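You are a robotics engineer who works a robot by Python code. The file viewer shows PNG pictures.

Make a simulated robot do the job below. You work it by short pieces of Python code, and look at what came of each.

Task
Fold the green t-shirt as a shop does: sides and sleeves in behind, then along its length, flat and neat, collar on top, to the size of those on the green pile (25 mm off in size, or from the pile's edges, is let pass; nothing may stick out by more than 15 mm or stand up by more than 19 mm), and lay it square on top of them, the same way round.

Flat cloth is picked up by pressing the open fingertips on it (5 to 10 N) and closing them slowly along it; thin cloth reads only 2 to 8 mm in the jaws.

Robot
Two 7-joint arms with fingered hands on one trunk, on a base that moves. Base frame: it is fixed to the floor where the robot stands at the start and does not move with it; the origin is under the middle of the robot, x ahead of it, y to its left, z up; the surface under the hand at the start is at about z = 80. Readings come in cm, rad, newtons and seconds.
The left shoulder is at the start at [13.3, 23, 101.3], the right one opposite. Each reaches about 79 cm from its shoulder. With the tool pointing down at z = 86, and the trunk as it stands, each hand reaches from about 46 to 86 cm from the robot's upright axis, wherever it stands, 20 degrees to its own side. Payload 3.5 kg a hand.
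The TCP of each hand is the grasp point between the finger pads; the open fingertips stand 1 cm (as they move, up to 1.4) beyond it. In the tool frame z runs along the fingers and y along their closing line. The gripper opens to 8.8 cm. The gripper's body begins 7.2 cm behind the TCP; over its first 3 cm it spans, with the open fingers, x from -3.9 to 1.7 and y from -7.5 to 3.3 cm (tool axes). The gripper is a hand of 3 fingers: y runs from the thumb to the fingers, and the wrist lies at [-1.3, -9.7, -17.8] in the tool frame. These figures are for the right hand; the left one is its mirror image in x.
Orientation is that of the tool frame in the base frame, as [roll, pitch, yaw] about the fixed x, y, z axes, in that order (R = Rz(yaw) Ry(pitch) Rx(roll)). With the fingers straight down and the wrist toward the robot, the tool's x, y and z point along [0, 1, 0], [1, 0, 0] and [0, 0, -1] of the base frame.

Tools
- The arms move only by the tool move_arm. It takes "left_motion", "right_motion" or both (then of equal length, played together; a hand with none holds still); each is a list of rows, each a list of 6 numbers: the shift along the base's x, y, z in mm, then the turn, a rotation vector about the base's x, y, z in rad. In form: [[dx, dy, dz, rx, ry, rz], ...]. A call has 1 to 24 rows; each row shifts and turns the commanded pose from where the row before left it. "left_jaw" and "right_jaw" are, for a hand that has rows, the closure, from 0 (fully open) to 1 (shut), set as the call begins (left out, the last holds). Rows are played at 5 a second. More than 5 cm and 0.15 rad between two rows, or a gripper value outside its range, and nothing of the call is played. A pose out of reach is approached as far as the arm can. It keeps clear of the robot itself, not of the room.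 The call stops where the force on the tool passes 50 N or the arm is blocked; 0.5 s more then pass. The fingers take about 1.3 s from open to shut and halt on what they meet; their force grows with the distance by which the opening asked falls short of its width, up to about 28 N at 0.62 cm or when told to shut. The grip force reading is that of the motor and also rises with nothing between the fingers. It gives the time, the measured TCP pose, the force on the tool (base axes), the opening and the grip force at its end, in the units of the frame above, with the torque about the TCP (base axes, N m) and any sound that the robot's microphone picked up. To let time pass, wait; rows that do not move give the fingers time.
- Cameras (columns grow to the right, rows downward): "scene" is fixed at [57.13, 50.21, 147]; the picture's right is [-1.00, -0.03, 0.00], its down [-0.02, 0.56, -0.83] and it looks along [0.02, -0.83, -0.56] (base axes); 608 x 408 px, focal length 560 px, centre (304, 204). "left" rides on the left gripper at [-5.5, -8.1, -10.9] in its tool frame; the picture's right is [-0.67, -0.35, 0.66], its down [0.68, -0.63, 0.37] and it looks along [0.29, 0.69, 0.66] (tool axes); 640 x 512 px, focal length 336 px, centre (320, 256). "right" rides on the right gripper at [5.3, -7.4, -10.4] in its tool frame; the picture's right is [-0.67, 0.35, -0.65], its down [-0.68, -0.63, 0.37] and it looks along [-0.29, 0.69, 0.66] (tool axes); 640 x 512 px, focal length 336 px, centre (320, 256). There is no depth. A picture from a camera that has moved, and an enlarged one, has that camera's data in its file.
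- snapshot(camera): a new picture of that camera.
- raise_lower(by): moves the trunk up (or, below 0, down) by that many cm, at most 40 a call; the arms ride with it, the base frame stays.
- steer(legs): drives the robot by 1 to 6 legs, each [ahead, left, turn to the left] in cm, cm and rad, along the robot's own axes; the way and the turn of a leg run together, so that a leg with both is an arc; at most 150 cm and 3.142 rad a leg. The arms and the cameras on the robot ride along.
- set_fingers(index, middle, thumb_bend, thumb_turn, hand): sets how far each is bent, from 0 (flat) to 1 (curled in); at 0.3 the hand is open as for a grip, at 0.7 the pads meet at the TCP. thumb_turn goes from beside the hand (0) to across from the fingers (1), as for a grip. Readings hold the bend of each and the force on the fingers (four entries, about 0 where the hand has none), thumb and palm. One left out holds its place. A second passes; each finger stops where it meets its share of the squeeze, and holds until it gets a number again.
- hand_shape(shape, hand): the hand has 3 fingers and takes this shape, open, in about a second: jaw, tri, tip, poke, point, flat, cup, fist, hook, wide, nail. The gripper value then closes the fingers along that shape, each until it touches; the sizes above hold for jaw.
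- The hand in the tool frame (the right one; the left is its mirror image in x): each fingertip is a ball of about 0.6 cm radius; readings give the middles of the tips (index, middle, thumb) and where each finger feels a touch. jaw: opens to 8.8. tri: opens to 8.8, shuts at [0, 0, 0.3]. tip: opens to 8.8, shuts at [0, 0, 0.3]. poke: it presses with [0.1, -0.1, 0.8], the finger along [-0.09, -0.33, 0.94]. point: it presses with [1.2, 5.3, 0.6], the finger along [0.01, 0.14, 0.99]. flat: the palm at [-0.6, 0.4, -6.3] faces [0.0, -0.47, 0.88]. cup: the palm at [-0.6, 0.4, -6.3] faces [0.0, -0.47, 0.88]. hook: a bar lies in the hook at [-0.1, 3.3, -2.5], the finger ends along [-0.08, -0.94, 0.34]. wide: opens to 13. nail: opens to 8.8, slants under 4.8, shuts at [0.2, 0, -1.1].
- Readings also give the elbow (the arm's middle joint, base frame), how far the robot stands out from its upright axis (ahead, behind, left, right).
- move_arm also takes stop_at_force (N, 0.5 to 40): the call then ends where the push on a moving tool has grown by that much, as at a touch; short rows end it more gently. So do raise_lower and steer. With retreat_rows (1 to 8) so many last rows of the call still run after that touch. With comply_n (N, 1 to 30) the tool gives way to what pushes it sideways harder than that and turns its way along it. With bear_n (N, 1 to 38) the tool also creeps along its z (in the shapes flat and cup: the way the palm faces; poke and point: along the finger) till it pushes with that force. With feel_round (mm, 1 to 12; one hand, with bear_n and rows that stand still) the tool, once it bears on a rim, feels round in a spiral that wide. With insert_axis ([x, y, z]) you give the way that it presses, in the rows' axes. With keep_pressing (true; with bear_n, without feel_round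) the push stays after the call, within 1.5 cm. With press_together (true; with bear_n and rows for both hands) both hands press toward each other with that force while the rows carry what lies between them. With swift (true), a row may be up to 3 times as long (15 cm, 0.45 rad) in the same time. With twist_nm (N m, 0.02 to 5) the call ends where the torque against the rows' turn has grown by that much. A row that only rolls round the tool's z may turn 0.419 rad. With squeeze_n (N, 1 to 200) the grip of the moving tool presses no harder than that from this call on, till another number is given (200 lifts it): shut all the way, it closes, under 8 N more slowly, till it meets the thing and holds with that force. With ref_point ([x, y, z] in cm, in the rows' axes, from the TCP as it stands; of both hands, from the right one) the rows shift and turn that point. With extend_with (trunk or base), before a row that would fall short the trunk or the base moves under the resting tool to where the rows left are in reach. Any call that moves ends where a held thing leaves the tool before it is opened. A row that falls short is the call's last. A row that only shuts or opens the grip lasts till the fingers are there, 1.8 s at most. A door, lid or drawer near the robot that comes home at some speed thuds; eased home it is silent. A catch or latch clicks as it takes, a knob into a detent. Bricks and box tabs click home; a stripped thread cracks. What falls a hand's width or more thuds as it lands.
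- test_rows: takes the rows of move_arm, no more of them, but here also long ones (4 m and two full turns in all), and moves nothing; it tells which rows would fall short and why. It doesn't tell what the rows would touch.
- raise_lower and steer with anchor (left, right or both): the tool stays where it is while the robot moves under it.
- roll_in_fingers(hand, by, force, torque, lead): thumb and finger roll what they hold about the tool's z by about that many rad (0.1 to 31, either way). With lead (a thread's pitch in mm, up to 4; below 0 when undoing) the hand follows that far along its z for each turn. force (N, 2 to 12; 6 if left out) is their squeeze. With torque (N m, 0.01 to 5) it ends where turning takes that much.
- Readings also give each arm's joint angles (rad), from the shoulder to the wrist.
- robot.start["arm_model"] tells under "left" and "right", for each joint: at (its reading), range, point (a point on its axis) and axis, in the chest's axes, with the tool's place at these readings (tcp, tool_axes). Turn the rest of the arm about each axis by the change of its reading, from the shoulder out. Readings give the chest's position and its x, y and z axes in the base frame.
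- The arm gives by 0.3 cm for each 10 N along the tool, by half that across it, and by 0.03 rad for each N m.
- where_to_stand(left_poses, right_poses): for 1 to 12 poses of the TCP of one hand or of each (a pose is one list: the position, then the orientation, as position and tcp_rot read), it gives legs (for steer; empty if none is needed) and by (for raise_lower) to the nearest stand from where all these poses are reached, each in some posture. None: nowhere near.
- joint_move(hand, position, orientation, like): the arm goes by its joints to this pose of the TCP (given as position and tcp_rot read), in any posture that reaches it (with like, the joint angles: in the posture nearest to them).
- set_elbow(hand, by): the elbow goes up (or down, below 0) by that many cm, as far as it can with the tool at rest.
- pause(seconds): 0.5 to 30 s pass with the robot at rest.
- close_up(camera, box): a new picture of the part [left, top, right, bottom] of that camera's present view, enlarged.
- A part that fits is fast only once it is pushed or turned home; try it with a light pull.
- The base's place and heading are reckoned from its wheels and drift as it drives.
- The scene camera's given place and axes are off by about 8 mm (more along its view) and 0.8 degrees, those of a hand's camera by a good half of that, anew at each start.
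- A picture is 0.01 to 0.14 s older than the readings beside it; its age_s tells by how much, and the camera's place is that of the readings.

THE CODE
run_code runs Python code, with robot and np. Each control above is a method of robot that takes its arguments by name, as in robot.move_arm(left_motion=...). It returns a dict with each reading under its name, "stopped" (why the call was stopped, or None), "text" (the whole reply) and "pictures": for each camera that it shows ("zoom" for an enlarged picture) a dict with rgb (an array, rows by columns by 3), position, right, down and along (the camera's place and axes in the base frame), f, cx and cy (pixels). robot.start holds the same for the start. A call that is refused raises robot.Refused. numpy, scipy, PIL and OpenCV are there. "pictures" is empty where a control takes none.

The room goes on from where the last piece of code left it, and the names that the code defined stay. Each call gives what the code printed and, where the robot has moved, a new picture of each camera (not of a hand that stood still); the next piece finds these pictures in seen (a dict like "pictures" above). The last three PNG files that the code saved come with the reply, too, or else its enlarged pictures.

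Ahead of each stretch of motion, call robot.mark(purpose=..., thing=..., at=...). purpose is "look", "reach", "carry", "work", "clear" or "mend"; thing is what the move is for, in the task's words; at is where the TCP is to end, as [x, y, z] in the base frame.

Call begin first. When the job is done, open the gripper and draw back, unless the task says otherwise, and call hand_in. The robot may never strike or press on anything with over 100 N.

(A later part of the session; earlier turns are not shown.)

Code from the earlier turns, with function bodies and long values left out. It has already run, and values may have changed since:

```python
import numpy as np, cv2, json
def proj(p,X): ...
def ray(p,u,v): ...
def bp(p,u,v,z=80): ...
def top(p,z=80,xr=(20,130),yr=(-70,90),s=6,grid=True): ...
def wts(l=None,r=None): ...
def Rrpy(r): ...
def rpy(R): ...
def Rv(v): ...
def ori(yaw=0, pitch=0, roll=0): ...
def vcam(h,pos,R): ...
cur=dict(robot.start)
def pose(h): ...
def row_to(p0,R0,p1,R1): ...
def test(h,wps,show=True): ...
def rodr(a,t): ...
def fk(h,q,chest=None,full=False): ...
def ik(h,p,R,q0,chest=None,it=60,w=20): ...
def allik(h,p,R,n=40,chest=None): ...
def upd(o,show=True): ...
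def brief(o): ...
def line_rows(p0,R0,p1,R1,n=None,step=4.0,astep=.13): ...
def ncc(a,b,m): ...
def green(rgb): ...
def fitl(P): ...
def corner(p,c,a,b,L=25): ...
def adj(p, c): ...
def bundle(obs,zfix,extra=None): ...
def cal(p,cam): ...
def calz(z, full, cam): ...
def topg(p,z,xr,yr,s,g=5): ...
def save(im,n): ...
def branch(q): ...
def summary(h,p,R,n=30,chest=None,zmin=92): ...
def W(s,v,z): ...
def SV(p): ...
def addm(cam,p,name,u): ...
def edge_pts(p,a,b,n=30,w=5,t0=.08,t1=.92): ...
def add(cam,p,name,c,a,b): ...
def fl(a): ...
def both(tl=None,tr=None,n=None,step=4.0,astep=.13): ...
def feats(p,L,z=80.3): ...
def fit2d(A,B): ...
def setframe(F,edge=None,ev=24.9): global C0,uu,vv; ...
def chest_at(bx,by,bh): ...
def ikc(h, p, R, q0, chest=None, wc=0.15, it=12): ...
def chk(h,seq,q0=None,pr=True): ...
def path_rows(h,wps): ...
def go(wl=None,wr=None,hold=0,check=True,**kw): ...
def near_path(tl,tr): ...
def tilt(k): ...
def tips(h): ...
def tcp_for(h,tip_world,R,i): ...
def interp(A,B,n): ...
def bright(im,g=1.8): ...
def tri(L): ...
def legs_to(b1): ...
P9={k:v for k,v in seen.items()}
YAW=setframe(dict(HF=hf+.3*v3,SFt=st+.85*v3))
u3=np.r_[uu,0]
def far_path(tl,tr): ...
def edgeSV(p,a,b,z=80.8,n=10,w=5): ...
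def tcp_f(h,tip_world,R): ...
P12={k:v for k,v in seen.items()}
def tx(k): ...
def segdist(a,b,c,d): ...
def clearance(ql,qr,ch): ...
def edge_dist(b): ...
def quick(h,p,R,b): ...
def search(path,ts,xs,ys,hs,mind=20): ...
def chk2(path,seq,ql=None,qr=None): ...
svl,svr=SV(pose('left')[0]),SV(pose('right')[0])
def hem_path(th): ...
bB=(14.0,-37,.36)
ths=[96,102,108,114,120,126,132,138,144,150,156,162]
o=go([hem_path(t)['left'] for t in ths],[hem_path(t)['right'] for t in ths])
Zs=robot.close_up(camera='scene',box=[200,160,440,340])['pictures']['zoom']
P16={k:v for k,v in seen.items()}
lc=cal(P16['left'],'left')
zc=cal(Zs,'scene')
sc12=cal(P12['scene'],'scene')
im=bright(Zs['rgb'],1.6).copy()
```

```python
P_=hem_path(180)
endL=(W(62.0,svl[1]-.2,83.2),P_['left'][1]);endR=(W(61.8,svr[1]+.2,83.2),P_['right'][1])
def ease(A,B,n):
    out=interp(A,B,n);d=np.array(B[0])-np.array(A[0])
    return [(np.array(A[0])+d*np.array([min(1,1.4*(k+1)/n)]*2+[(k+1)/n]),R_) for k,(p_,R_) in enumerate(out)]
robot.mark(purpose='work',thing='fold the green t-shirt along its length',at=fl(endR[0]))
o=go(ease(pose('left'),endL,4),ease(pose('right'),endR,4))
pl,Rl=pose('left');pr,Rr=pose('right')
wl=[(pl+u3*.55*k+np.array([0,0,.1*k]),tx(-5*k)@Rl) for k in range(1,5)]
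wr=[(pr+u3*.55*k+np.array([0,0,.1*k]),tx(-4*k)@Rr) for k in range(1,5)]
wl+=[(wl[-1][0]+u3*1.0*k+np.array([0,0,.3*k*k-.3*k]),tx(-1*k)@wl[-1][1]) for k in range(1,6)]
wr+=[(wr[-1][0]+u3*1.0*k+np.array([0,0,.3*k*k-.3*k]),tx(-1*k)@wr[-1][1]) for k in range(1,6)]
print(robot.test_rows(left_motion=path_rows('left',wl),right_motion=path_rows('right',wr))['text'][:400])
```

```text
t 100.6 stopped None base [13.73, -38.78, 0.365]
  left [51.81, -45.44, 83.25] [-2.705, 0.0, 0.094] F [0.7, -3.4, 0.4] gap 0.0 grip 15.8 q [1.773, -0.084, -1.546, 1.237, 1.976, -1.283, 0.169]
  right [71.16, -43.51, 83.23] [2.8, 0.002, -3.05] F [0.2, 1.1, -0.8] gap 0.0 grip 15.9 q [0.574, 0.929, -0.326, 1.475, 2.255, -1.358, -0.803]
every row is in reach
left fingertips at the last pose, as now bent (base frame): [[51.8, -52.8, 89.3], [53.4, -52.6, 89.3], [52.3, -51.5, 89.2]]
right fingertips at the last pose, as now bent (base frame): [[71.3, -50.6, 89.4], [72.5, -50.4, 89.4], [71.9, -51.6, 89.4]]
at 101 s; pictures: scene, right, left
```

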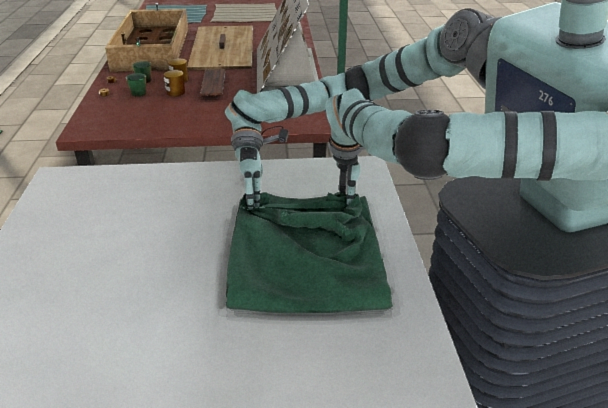

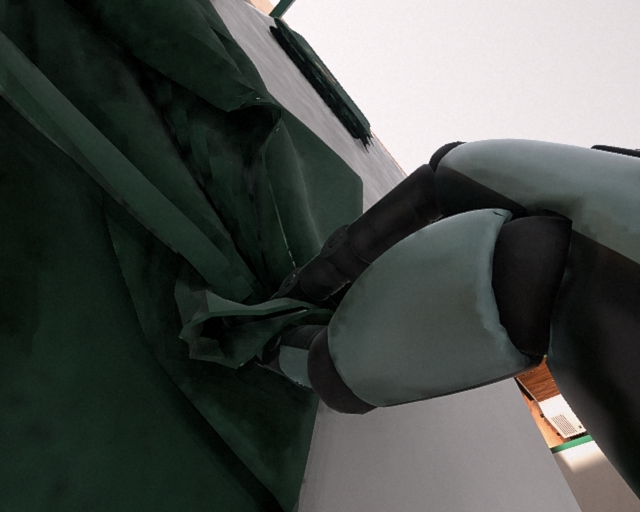

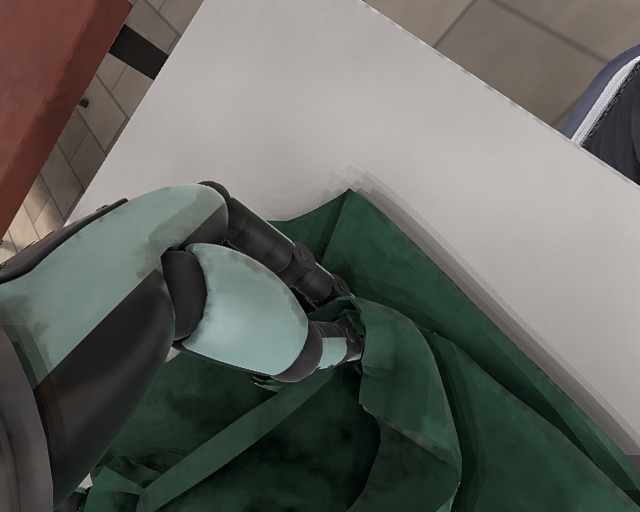

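```python
print('shoulder N',SV(bp(cal(seen['left'],'left'),350,188,80.7)).round(1))
robot.mark(purpose='clear',thing='hem of the green t-shirt',at=fl(wr[-1][0]))
o=go(wl,wr,left_jaw=.49,right_jaw=.49)
Zs=robot.close_up(camera='scene',box=[210,180,410,320])['pictures']['zoom']
save(cv2.resize(bright(Zs['rgb'],2.0),None,fx=2,fy=2,interpolation=cv2.INTER_CUBIC),'a.png')
save(bright(topg(cal(Zs,'scene'),81.8,(40,80),(-56,-10),20,g=2),1.9),'b.png')
```

```text
shoulder N [ 67.  -13.3]
t 103.6 stopped None base [13.73, -38.78, 0.365]
  left [52.41, -52.65, 89.61] [3.142, 0.005, 0.093] F [2.2, -3.6, 0.3] gap 4.48 grip 0.2 q [1.681, -0.028, -1.337, 1.332, 1.836, -1.018, 0.061]
  right [71.74, -50.62, 89.65] [-3.117, -0.002, -3.049] F [0.7, 2.4, -1.6] gap 4.46 grip 0.1 q [0.724, 1.223, -0.44, 1.613, 2.258, -1.55, -0.482]
at 104 s; pictures: scene, right, left, a.png, b.png
```

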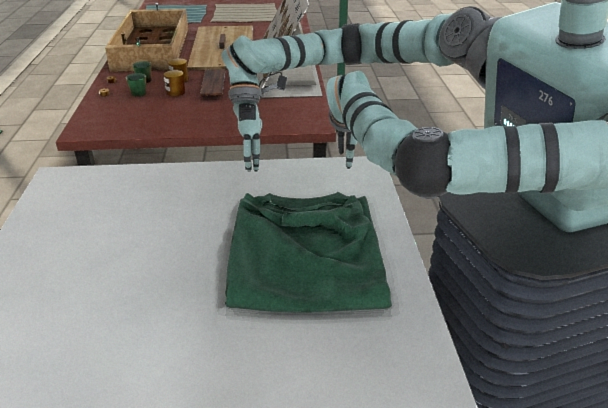

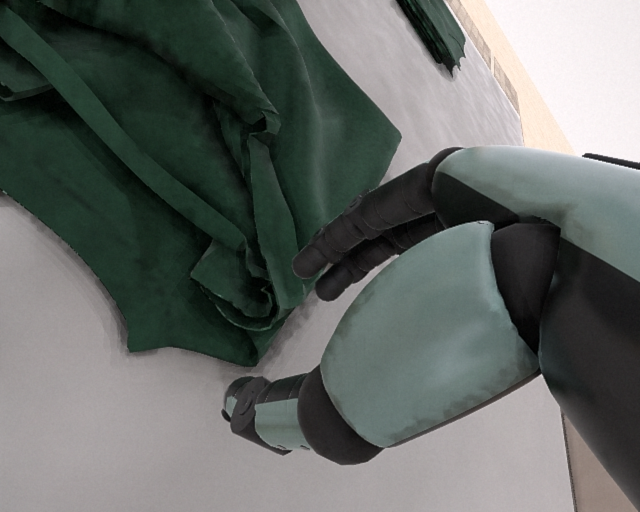

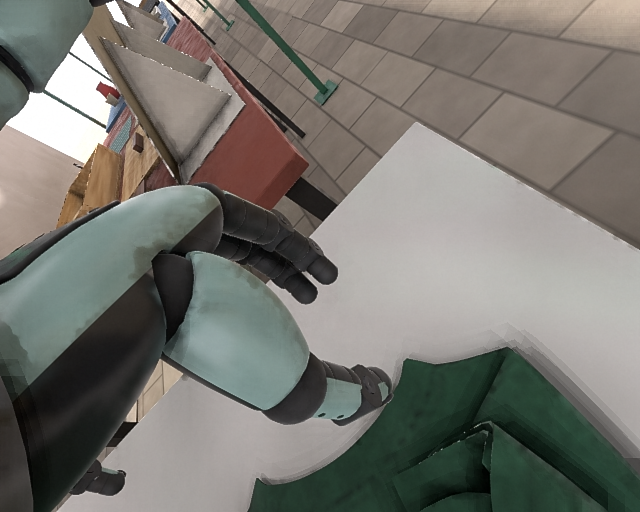

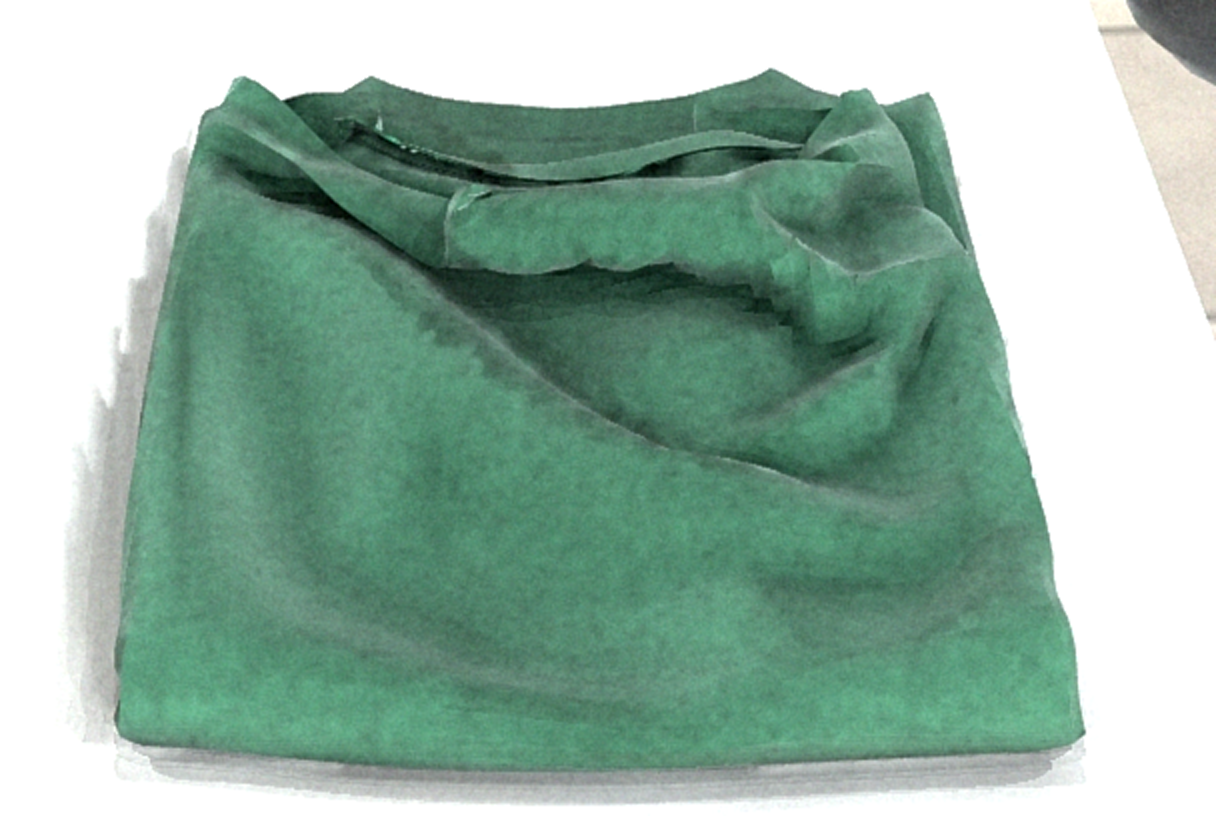

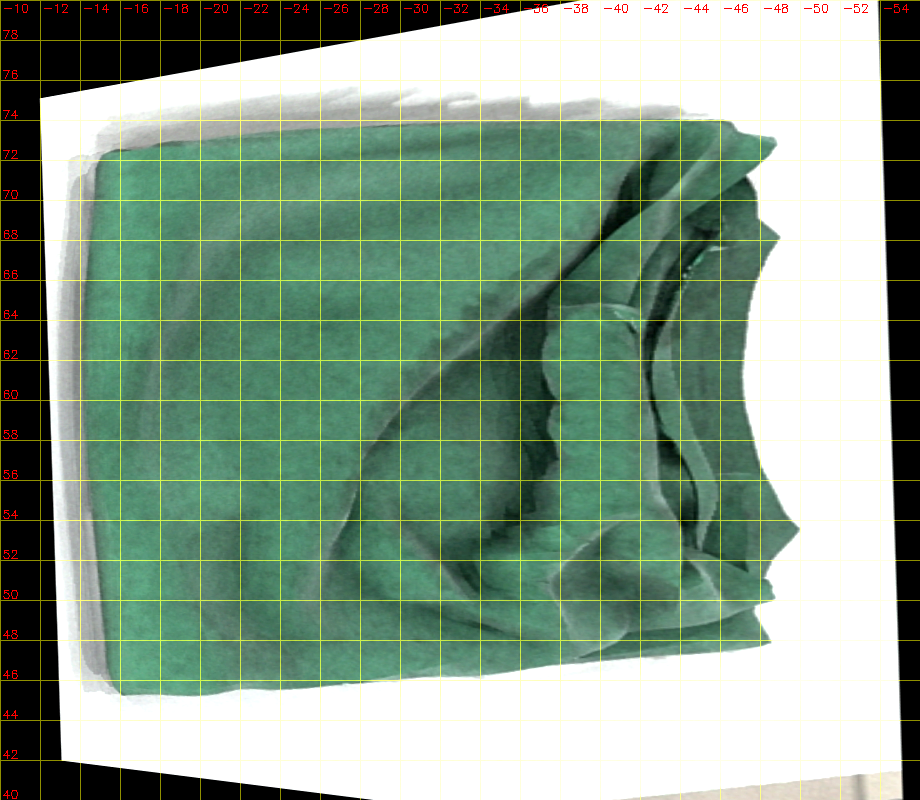

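```python
P17={k:v for k,v in seen.items()};Zs17=Zs
zc=cal(Zs,'scene');lc=cal(P17['left'],'left');rc=cal(P17['right'],'right')
print('collar N',bp(zc,385,34,80.3).round(1),bp(lc,408,358,80.3).round(1))
print('collar F',bp(zc,185.5,37.5,80.3).round(1),bp(lc,256,478,80.3).round(1),bp(rc,130,352,80.3).round(1))
print('shoulder N',bp(zc,465,47,80.7).round(1),bp(lc,509,347,80.7).round(1))
print('table corner',bp(cal(P17['scene'],'scene'),383.5,155.5,80.08).round(1),bp(lc,417,122,80.08).round(1))
def shifted(p,d):
    q=dict(p);q['position']=p['position']+np.array(d);return q
Zr=robot.close_up(camera='right',box=[0,0,420,380])['pictures']['zoom']
save(cv2.resize(bright(Zr['rgb'],2.6),None,fx=2,fy=2,interpolation=cv2.INTER_CUBIC),'a.png')
```

```text
collar N [ 53.5 -52.2  80.3] [ 53.7 -53.4  80.3]
collar F [ 68.4 -51.3  80.3] [ 69.3 -52.1  80.3] [ 68.5 -52.2  80.3]
shoulder N [ 47.6 -50.   80.7] [ 48.4 -50.8  80.7]
table corner [ 42.2 -69.   80.1] [ 43.1 -70.1  80.1]
at 104 s; pictures: a.png
```

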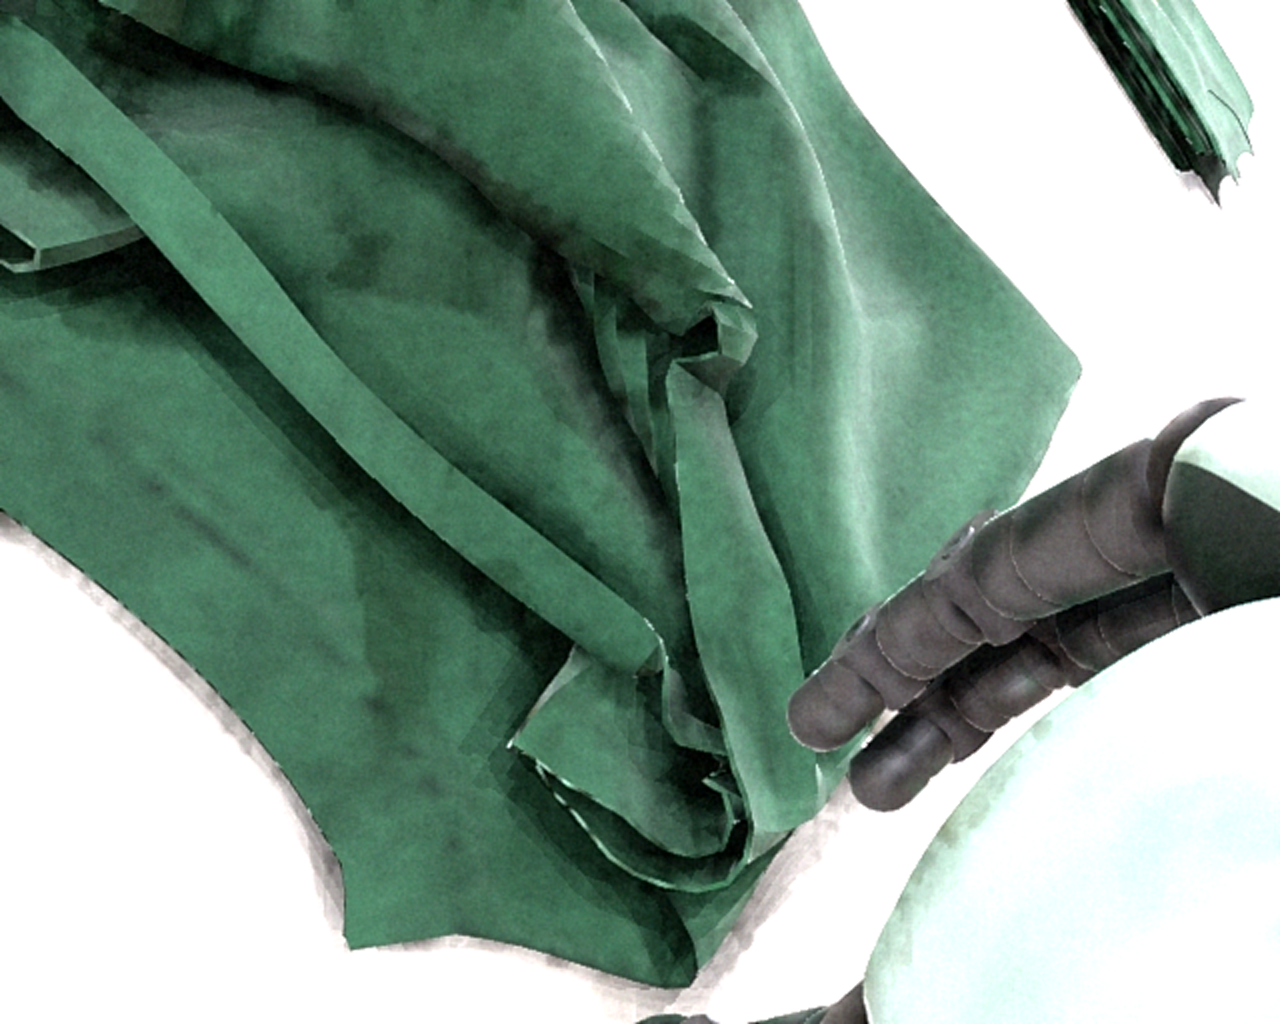

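```python
DR=np.array([.5,-1.0,0])
zr=cal(Zr,'right');zch=shifted(zc,DR)
for nme,a,b in(('kink',(462,192),(750,303)),('foldcornerF',(122,735),(1080,365)),('hemcornerF',(238,80),(750,860)),('flapcorner',(340,120),(512,745))):
    X,r_=tri([(zch,np.array(a)/2),(zr,np.array(b)/2)]);print(nme,X.round(1),r_)
RL=ori(YAW-90);RR=ori(YAW+90)
def lane(a,b,z0,z1,n): return [np.r_[np.array(a)+(np.array(b)-np.array(a))*k/n,z0+(z1-z0)*k/n] for k in range(n+1)]
Ll=lane((54.8,-24.5),(51.0,-50),83.2,82.7,13);Lr=lane((65.3,-27.5),(68.8,-52),83.2,82.7,13)
b=cur['robot x, y, heading']
chk2(None,[(dict(left=(Ll[k],RL),right=(Lr[k],RR)),b) for k in(0,4,8,13)])
```

```text
kink [ 64.  -37.3  85.7] [0.47, 0.47]
foldcornerF [ 72.2 -15.2  82.6] [0.34, 0.34]
hemcornerF [ 72.8 -46.8  83.5] [0.19, 0.19]
flapcorner [ 68.6 -47.6  81.4] [0.93, 0.93]
 [ 13.73 -38.78   0.36] L err 0.0 m 0.85 [ 1.3  0.6 -1.2  1.6  2.  -1.2 -0.5] ez 104 | R err 0.0 m 0.92 [ 1.   0.7 -0.8  1.6  1.7 -1.3 -0.1] ez 98 | clear 11
 [ 13.73 -38.78   0.36] L err 0.0 m 0.87 [ 1.3  0.5 -1.3  1.6  1.8 -1.1 -0.3] ez 103 | R err 0.0 m 0.83 [ 0.8  0.9 -0.7  1.7  1.8 -1.3 -0.2] ez 99 | clear 13
 [ 13.73 -38.78   0.36] L err 0.0 m 0.68 [ 1.4  0.3 -1.3  1.6  1.7 -1.1 -0.1] ez 102 | R err 0.0 m 0.80 [ 0.7  1.  -0.6  1.7  2.  -1.3 -0.4] ez 100 | clear 15
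 [ 13.73 -38.78   0.36] L err 0.0 m 0.40 [ 1.4  0.  -1.3  1.4  1.6 -1.   0. ] ez 103 | R err 0.0 m 0.71 [ 0.5  1.2 -0.4  1.6  2.2 -1.4 -0.6] ez 101 | clear 18
at 104 s; pictures: none, as the robot has not moved
```

```python
def stroke(h,L,R,zt=88.8,na=7):
    p,R0=pose(h);a=np.r_[L[0][:2]-u3[:2]*0.5,zt-1.2]
    w=interp((p,R0),(a,R),na)
    w=[(np.r_[p_[:2],max(p_[2],zt if k<na-1 else 0)],R_) for k,(p_,R_) in enumerate(w)]
    w+=[(np.r_[L[0][:2]-u3[:2]*.8,L[0][2]+1.8],R)]+[(q,R) for q in L]
    d=(L[-1]-L[-2]);w+=[(L[-1]+d*.7+[0,0,1.5],R),(L[-1]+d*1.0+[0,0,4.5],R)]
    return w
wl=stroke('left',Ll,RL);wr=stroke('right',Lr,RR);print(len(wl))
robot.mark(purpose='work',thing='smooth the folded green t-shirt flat',at=fl(wr[-1][0]))
o=go(wl,wr)
Zs=robot.close_up(camera='scene',box=[210,180,410,320])['pictures']['zoom']
save(cv2.resize(bright(Zs['rgb'],2.0),None,fx=2,fy=2,interpolation=cv2.INTER_CUBIC),'a.png')
save(bright(topg(cal(Zs,'scene'),81.8,(40,80),(-56,-10),20,g=2),1.9),'b.png')
```

```text
24
t 108.9 stopped None base [13.73, -38.78, 0.365]
  left [50.77, -51.97, 87.12] [3.142, -0.003, 0.092] F [1.2, -3.6, 1.1] gap 4.48 grip 0.1 q [1.592, -0.01, -1.353, 1.415, 1.707, -1.014, 0.124]
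  right [69.08, -53.86, 87.11] [3.14, -0.002, -3.047] F [0.2, 0.8, -1.3] gap 3.82 grip 0.2 q [0.531, 1.307, -0.38, 1.695, 2.285, -1.426, -0.618]
at 109 s; pictures: scene, right, left, a.png, b.png
```

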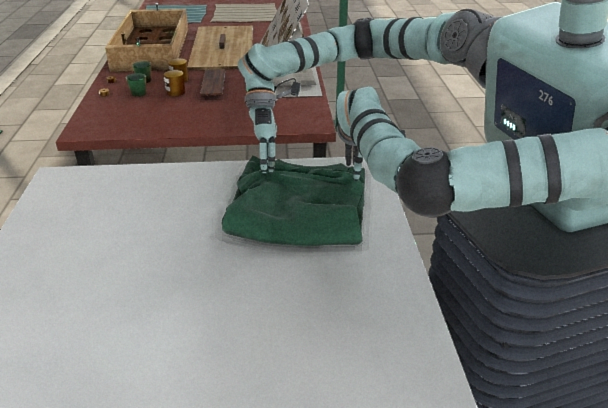

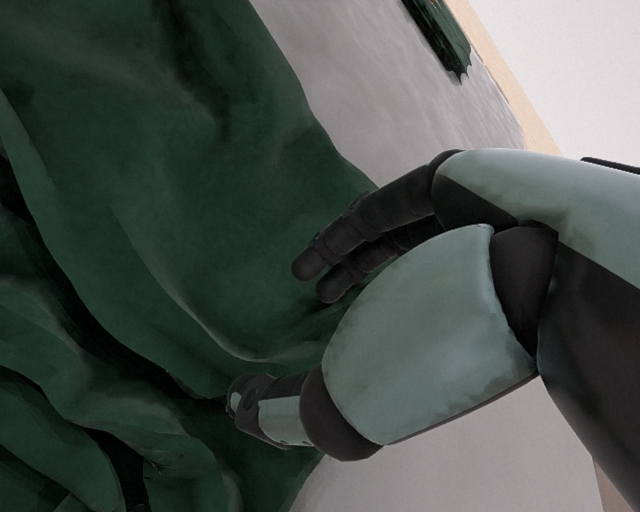

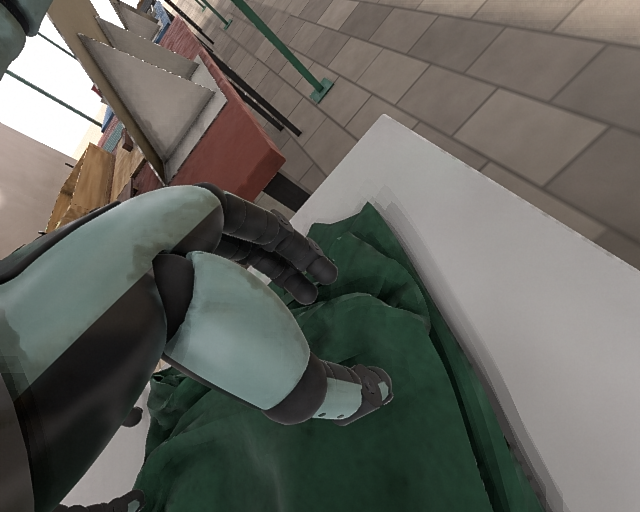

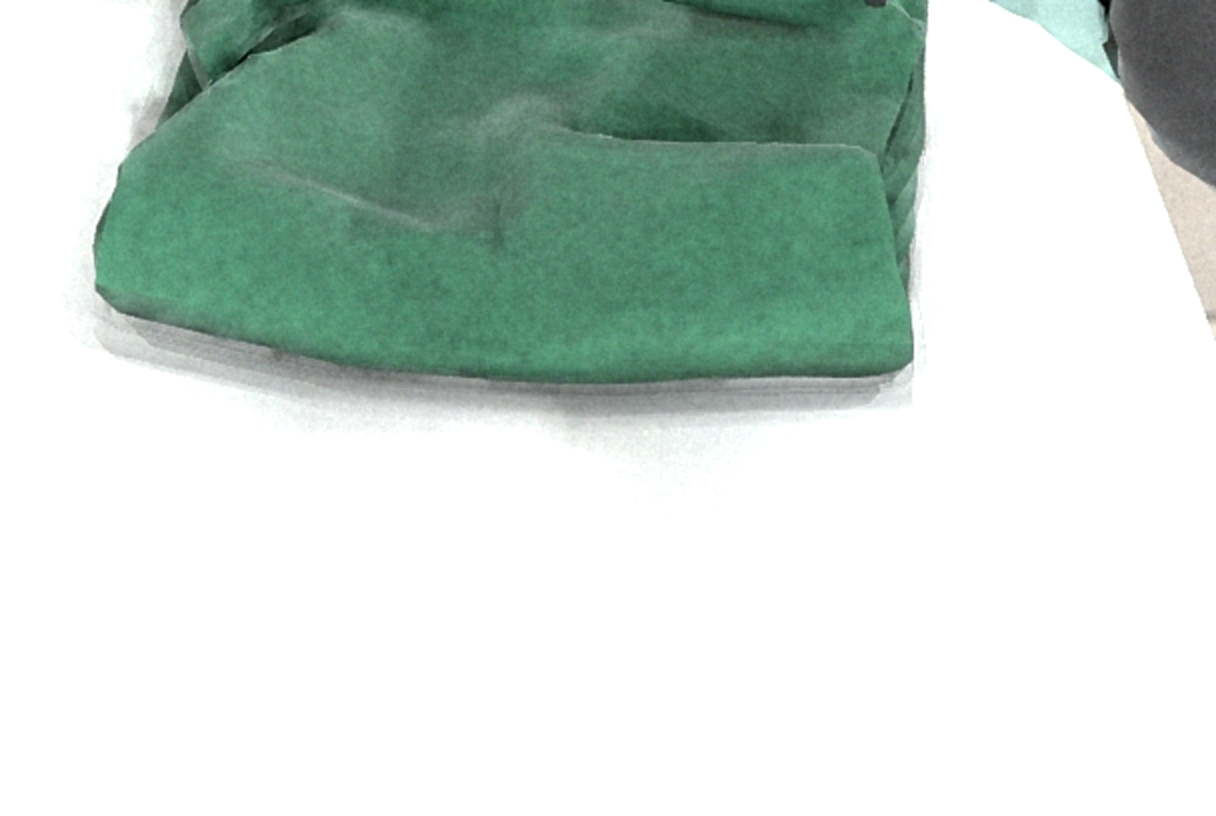

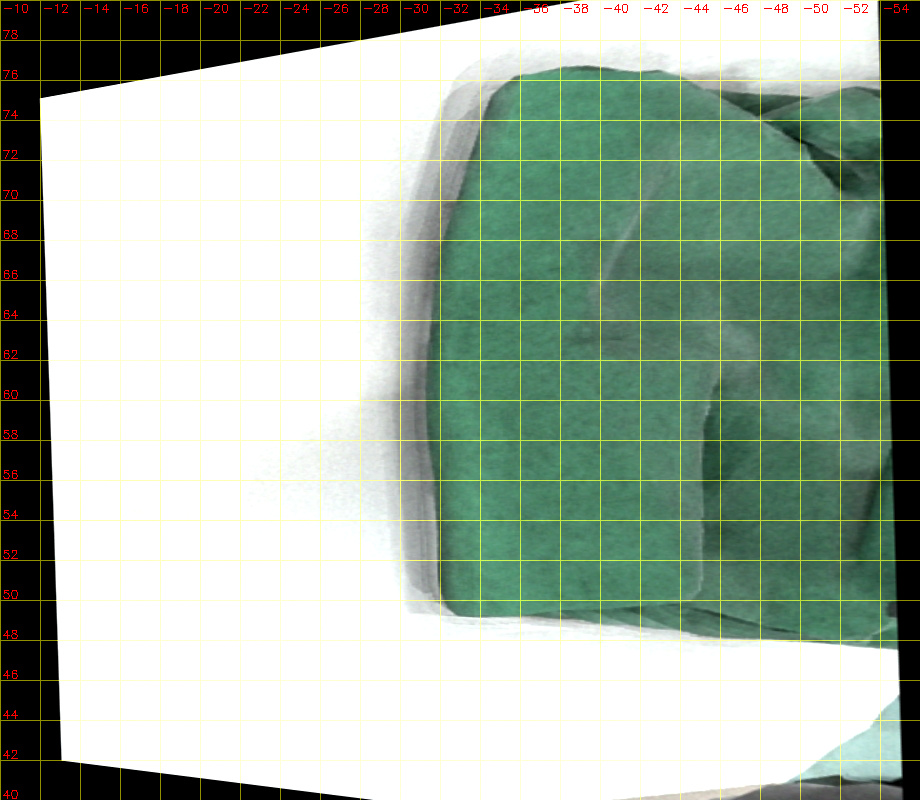

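```python
P18={k:v for k,v in seen.items()}
Zs=robot.close_up(camera='scene',box=[210,140,390,260])['pictures']['zoom'];Zs18=Zs
save(cv2.resize(bright(Zs['rgb'],2.2),None,fx=2,fy=2,interpolation=cv2.INTER_CUBIC),'a.png')
save(np.hstack([cv2.resize(bright(P18[h]['rgb'],2.4 if h=='right' else 1.9),None,fx=1.5,fy=1.5,interpolation=cv2.INTER_CUBIC) for h in('left','right')]),'b.png')
save(np.hstack([bright(topg(shifted(cal(Zs,'scene'),DR),82,(40,82),(-74,-26),12,g=4),1.9)]+[bright(topg(cal(P18[h],h),82,(40,82),(-74,-26),12,g=4),2.1) for h in('left','right')]),'c.png')
```

```text
at 109 s; pictures: a.png, b.png, c.png
```

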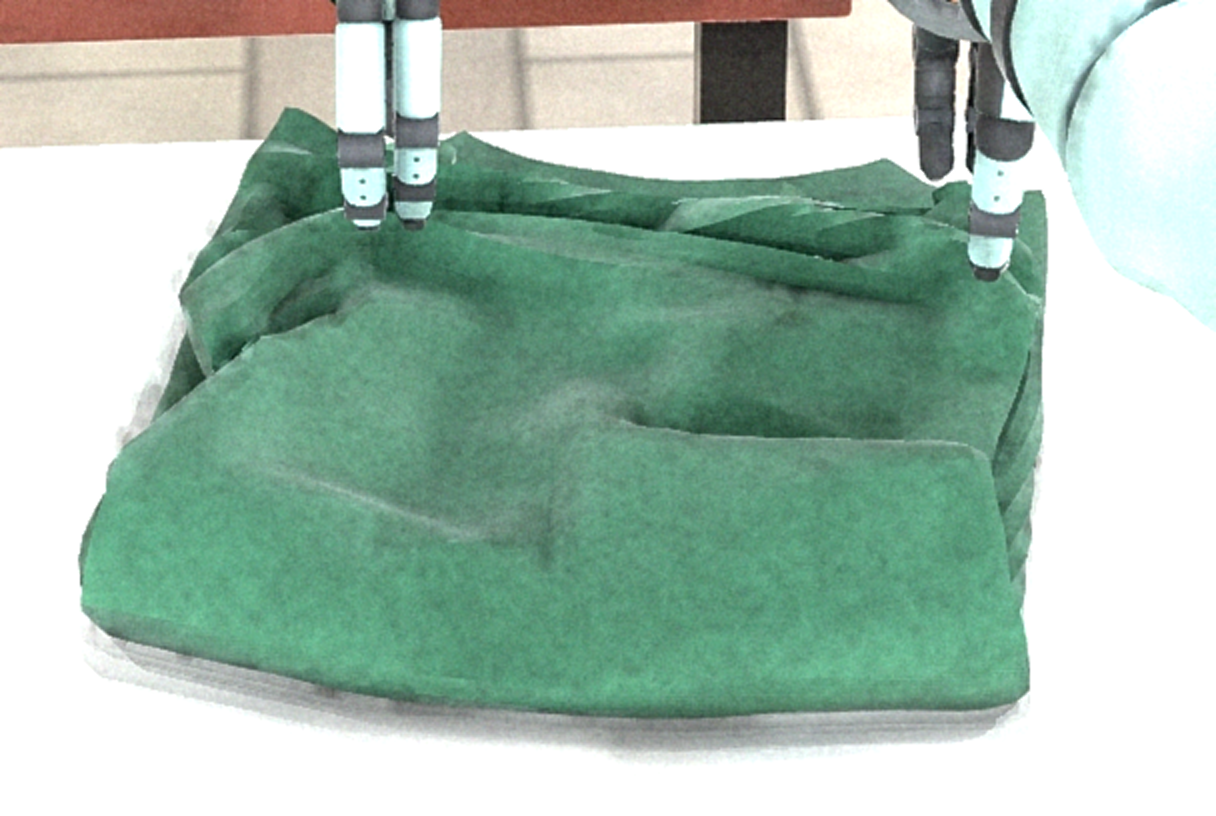

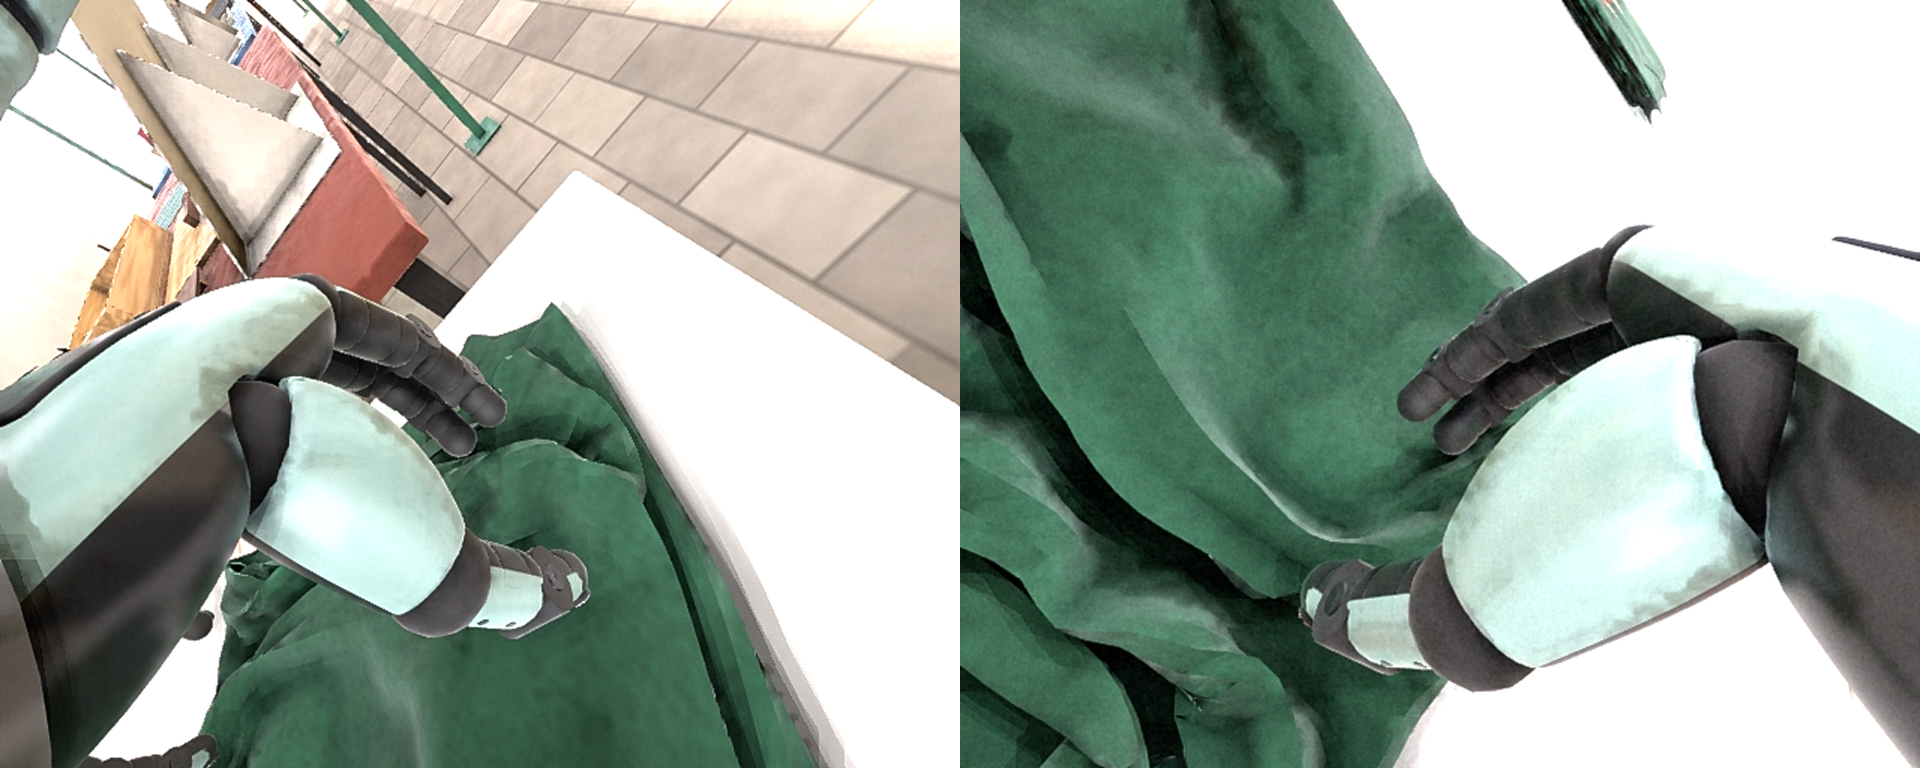

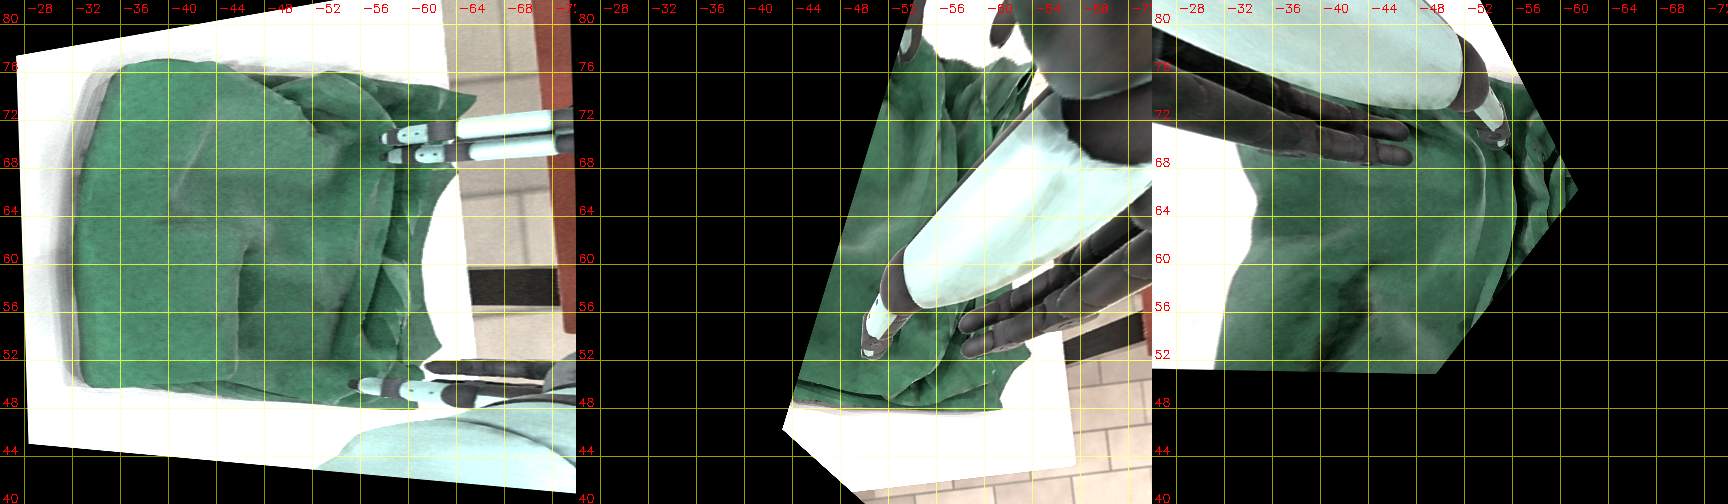

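```python
Zl=robot.close_up(camera='left',box=[290,190,490,370])['pictures']['zoom']
Zl2=robot.close_up(camera='left',box=[110,340,290,512])['pictures']['zoom']
Za=robot.close_up(camera='scene',box=[225,148,295,200])['pictures']['zoom']
Zb=robot.close_up(camera='scene',box=[305,150,375,202])['pictures']['zoom']
save(np.hstack([bright(Zl['rgb'],2.2)[:500],bright(Zl2['rgb'],2.4)[:500]]),'a.png')
save(np.hstack([bright(Za['rgb'],2.4),bright(Zb['rgb'],2.4)]),'b.png')
sc=cal(P18['scene'],'scene');lc=cal(P18['left'],'left')
print('pole foot',bp(sc,343,126,0).round(0),bp(lc,322,91,0).round(0))
print('red corner',tri([(shifted(sc,DR),(335,131)),(lc,(285,158))]))
```

```text
pole foot [  45. -246.    0.] [  51. -246.    0.]
red corner (array([ 54.17381006, -81.07072335,  79.53584841]), [1.2, 1.2])
at 109 s; pictures: a.png, b.png
```

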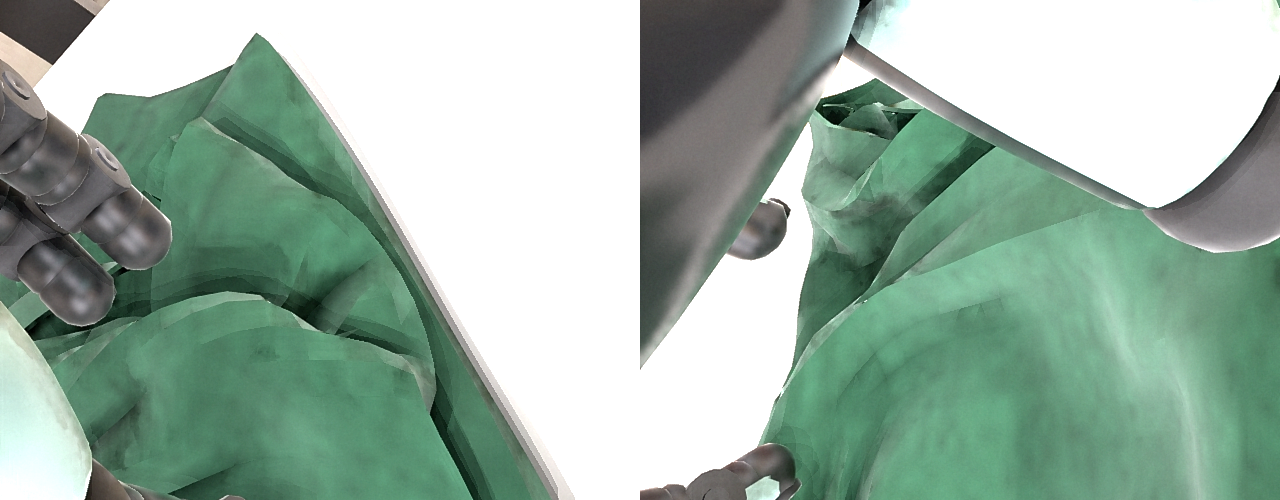

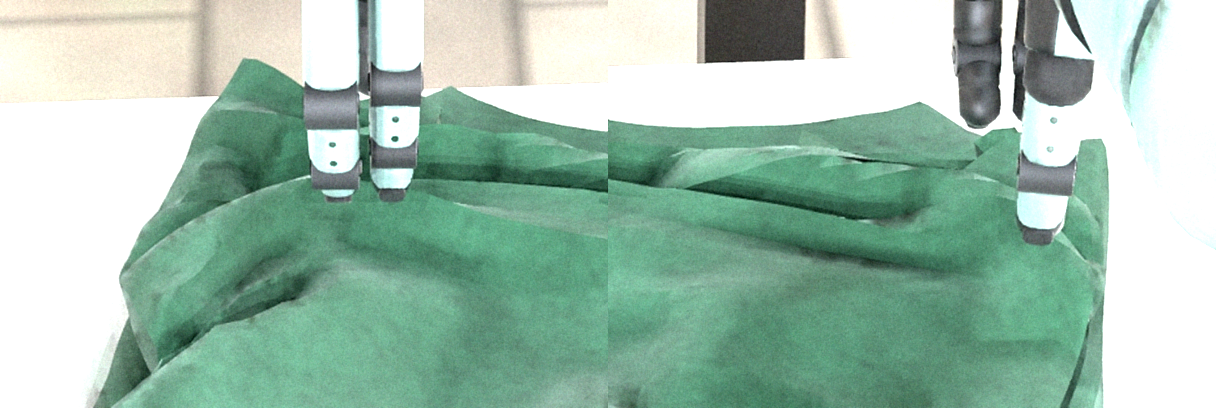

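```python
print('stand front corners',bp(sc,318,96,79.6).round(0),bp(sc,258,97,79.6).round(0),'red far corner',bp(sc,57,141,79.6).round(0))
zl=cal(Zl,'left');za=shifted(cal(Za,'scene'),DR);zb=shifted(cal(Zb,'scene'),DR);zl2=cal(Zl2,'left')
for z in(81.3,82): print('near hem corner',bp(zl,200,120,z).round(1),'roll',bp(zl,340,200,z).round(1),bp(zl,430,330,z).round(1))
print('near shoulder',bp(zl,257,35,80.7).round(1),'collar N',bp(zl,103,93,80.3).round(1),bp(zb,312,102,80.3).round(1),'collar F',bp(za,451,87,80.3).round(1))
print('far hem corner',tri([(za,(247,58)),(zl2,(176,110))]))
def mendpath(far,yawn,yawf):
    def f(t):
        y=-59+30*t;z=82.5+27*np.sin(t*np.pi/2)
        near='right' if far=='left' else 'left'
        return {near:(np.array([52.5-2.5*t,y,z]),ori(yawn)),far:(np.array([71-2.5*t,y+1,z]),ori(yawf))}
    return f
for far,yn,yf,bs in(('right',5,5,[(14,-58,.36),(16,-66,.5)]),('left',5,5,[(10,-42,-.35),(12,-36,-.5)])):
    for b in bs:
        print(far,b,edge_dist(b));chk2(mendpath(far,yn,yf),[(0,b),(0,b),(.3,b),(.6,b),(1,b)])
```

```text
stand front corners [  59. -105.   80.] [  76. -104.   80.] red far corner [125. -75.  80.]
near hem corner [ 50.5 -61.3  81.3] roll [ 48.6 -56.6  81.3] [ 48.5 -53.   81.3]
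near hem corner [ 50.3 -60.6  82. ] roll [ 48.4 -56.1  82. ] [ 48.3 -52.6  82. ]
near shoulder [ 48.2 -62.8  80.7] collar N [ 53.2 -65.9  80.3] [ 53.  -65.7  80.3] collar F [ 67.9 -67.1  80.3]
far hem corner (array([ 73.4048927 , -62.20555212,  83.73798722]), [0.19, 0.19])
right (14, -58, 0.36) 27.0235
0 [ 14.   -58.     0.36] L err 0.0 m 0.50 [ 1.4  0.1 -1.4  1.8  1.2 -2.   2.3] ez 101 | R err 0.0 m 0.61 [ 0.8  0.8 -0.7  1.9  1.  -1.9  1.8] ez 96 | clear 14
0 [ 14.   -58.     0.36] L err 0.0 m 0.49 [ 1.3  0.1 -1.4  1.8  1.2 -2.   2.3] ez 101 | R err 0.0 m 0.61 [ 0.8  0.8 -0.7  1.9  1.  -1.9  1.8] ez 96 | clear 14
0.3 [ 14.   -58.     0.36] L err 0.0 m 0.38 [ 1.6  0.5 -1.3  2.1  1.6 -2.1  2.4] ez 111 | R err 0.0 m 0.64 [ 1.2  0.7 -0.8  1.8  1.4 -2.2  2.1] ez 104 | clear 15
0.6 [ 14.   -58.     0.36] L err 0.0 m 0.24 [ 1.7  0.9 -1.1  2.3  1.8 -1.9  2.1] ez 119 | R err 0.0 m 0.69 [ 1.7  0.6 -1.   1.5  1.7 -2.2  2.2] ez 115 | clear 15
1 [ 14.   -58.     0.36] L err 0.0 m 0.26 [ 1.6  1.3 -0.9  2.3  2.  -1.8  1.7] ez 120 | R err 0.0 m 0.55 [ 2.   0.1 -1.   0.8  1.6 -2.   1.9] ez 120 | clear 14
right (16, -66, 0.5) 25.8575
0 [ 16.  -66.    0.5] L err 0.0 m 0.58 [ 1.4  0.2 -1.4  1.9  1.1 -1.9  2.2] ez 101 | R err 0.0 m 0.58 [ 0.7  0.7 -0.7  1.9  1.  -2.1  2. ] ez 94 | clear 15
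0 [ 16.  -66.    0.5] L err 0.0 m 0.58 [ 1.3  0.2 -1.4  1.9  1.1 -1.9  2.1] ez 100 | R err 0.0 m 0.58 [ 0.8  0.7 -0.7  1.9  1.  -2.1  2. ] ez 94 | clear 15
0.3 [ 16.  -66.    0.5] L err 0.0 m 0.30 [ 1.5  0.6 -1.2  2.2  1.5 -2.   2.1] ez 109 | R err 0.0 m 0.57 [ 1.3  0.7 -0.9  1.8  1.5 -2.3  2.4] ez 106 | clear 15
0.6 [ 16.  -66.    0.5] L err 0.0 m 0.27 [ 1.6  0.9 -1.   2.2  1.8 -1.8  1.8] ez 116 | R err 0.0 m 0.68 [ 1.7  0.6 -1.1  1.4  1.7 -2.2  2.3] ez 117 | clear 15
1 [ 16.  -66.    0.5] L err 0.0 m 0.41 [ 1.5  1.2 -0.8  2.1  1.9 -1.7  1.3] ez 117 | R err 0.1 m 0.16 [ 2.1 -0.1 -1.1  0.2  1.6 -1.8  1.7] ez 121 | clear 14
left (10, -42, -0.35) 29.3555
0 [ 10.   -42.    -0.35] L err 0.0 m 0.82 [ 1.4  0.4 -1.3  1.2  1.2 -1.7  2.1] ez 105 | R err 0.0 m 0.52 [ 0.9  0.6 -1.   2.   1.  -1.7  1.4] ez 94 | clear 15
0 [ 10.   -42.    -0.35] L err 0.0 m 0.81 [ 1.4  0.4 -1.2  1.2  1.1 -1.7  2.1] ez 104 | R err 0.0 m 0.52 [ 0.9  0.6 -1.   2.   1.  -1.7  1.4] ez 95 | clear 15
0.3 [ 10.   -42.    -0.35] L err 0.0 m 0.80 [ 1.4  0.8 -1.1  1.7  1.5 -2.   2.2] ez 110 | R err 0.0 m 0.48 [ 1.4  0.4 -1.   2.   1.4 -2.1  1.9] ez 104 | clear 15
0.6 [ 10.   -42.    -0.35] L err 0.0 m 0.62 [ 1.6  1.1 -1.1  1.9  1.8 -2.   2.2] ez 117 | R err 0.0 m 0.67 [ 1.8  0.3 -1.1  1.8  1.7 -2.   2.1] ez 118 | clear 15
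1 [ 10.   -42.    -0.35] L err 0.0 m 0.49 [ 1.5  1.5 -0.9  2.   1.9 -1.9  1.9] ez 120 | R err 0.0 m 0.42 [ 2.2  0.  -1.2  1.4  1.9 -1.8  2.1] ez 125 | clear 14
left (12, -36, -0.5) 26.747500000000002
0 [ 12.  -36.   -0.5] L err 0.0 m 0.75 [ 1.4  0.5 -1.3  1.2  1.2 -1.8  2.3] ez 105 | R err 0.0 m 0.57 [ 0.9  0.6 -1.   1.9  1.  -1.6  1.2] ez 95 | clear 15
0 [ 12.  -36.   -0.5] L err 0.0 m 0.76 [ 1.4  0.5 -1.2  1.2  1.2 -1.8  2.2] ez 104 | R err 0.0 m 0.57 [ 1.   0.6 -1.   1.9  1.  -1.5  1.2] ez 96 | clear 15
0.3 [ 12.  -36.   -0.5] L err 0.0 m 0.58 [ 1.5  0.9 -1.2  1.7  1.6 -2.1  2.4] ez 112 | R err 0.0 m 0.46 [ 1.3  0.5 -1.   2.1  1.4 -1.9  1.7] ez 104 | clear 15
0.6 [ 12.  -36.   -0.5] L err 0.0 m 0.52 [ 1.7  1.2 -1.2  2.   1.9 -2.1  2.4] ez 120 | R err 0.0 m 0.59 [ 1.8  0.3 -1.1  1.9  1.7 -1.9  2. ] ez 117 | clear 15
1 [ 12.  -36.   -0.5] L err 0.0 m 0.34 [ 1.6  1.7 -1.   2.2  2.  -2.   2.1] ez 122 | R err 0.0 m 0.49 [ 2.2  0.1 -1.1  1.6  1.9 -1.8  2. ] ez 125 | clear 14
at 109 s; pictures: none, as the robot has not moved
```

```python
tR=(np.array([69,-73,91.]),ori(50,-10));tL=(np.array([58,-36,95.]),ori(-70,0))
n=7
wr=interp(pose('right'),tR,n);wl=interp(pose('left'),tL,n)
wr=[(np.r_[p_[:2],min(91.5,87.1+2.2*(k+1))],R_) for k,(p_,R_) in enumerate(wr)]
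wl=[(np.r_[p_[:2],min(95,87.1+2.2*(k+1))],R_) for k,(p_,R_) in enumerate(wl)]
q=chk('right',[(p_,R_,cur['robot x, y, heading']) for p_,R_ in wr],pr=False)[0];print(fk('right',q,None,True)[2].round(0)[3:])
robot.mark(purpose='mend',thing='hem corners of the rumpled green t-shirt',at=fl(wr[-1][0]))
o=go(wl,wr)
Zs=robot.close_up(camera='scene',box=[210,140,390,260])['pictures']['zoom']
Zr=robot.close_up(camera='right',box=[0,60,380,420])['pictures']['zoom']
save(cv2.resize(bright(Zs['rgb'],2.2),None,fx=2,fy=2,interpolation=cv2.INTER_CUBIC),'a.png')
save(cv2.resize(bright(Zr['rgb'],2.5),None,fx=2,fy=2,interpolation=cv2.INTER_CUBIC),'b.png')
```

```text
[[ 39. -87. 106.]
 [ 48. -86. 107.]
 [ 66. -79. 111.]
 [ 67. -77. 106.]]
t 111.1 stopped None base [13.73, -38.78, 0.365]
  left [57.98, -35.94, 95.02] [3.14, 0.004, 0.349] F [1.3, -3.5, -0.4] gap 4.48 grip 0.1 q [1.627, 0.452, -1.243, 1.618, 1.89, -1.108, 0.173]
  right [69.01, -73.05, 91.48] [-2.967, 0.002, 2.442] F [0.2, 2.5, -1.4] gap 4.31 grip 0.0 q [-0.482, 1.677, 0.422, 1.686, 2.248, -1.11, -0.29]
at 111 s; pictures: scene, right, left, a.png, b.png
```

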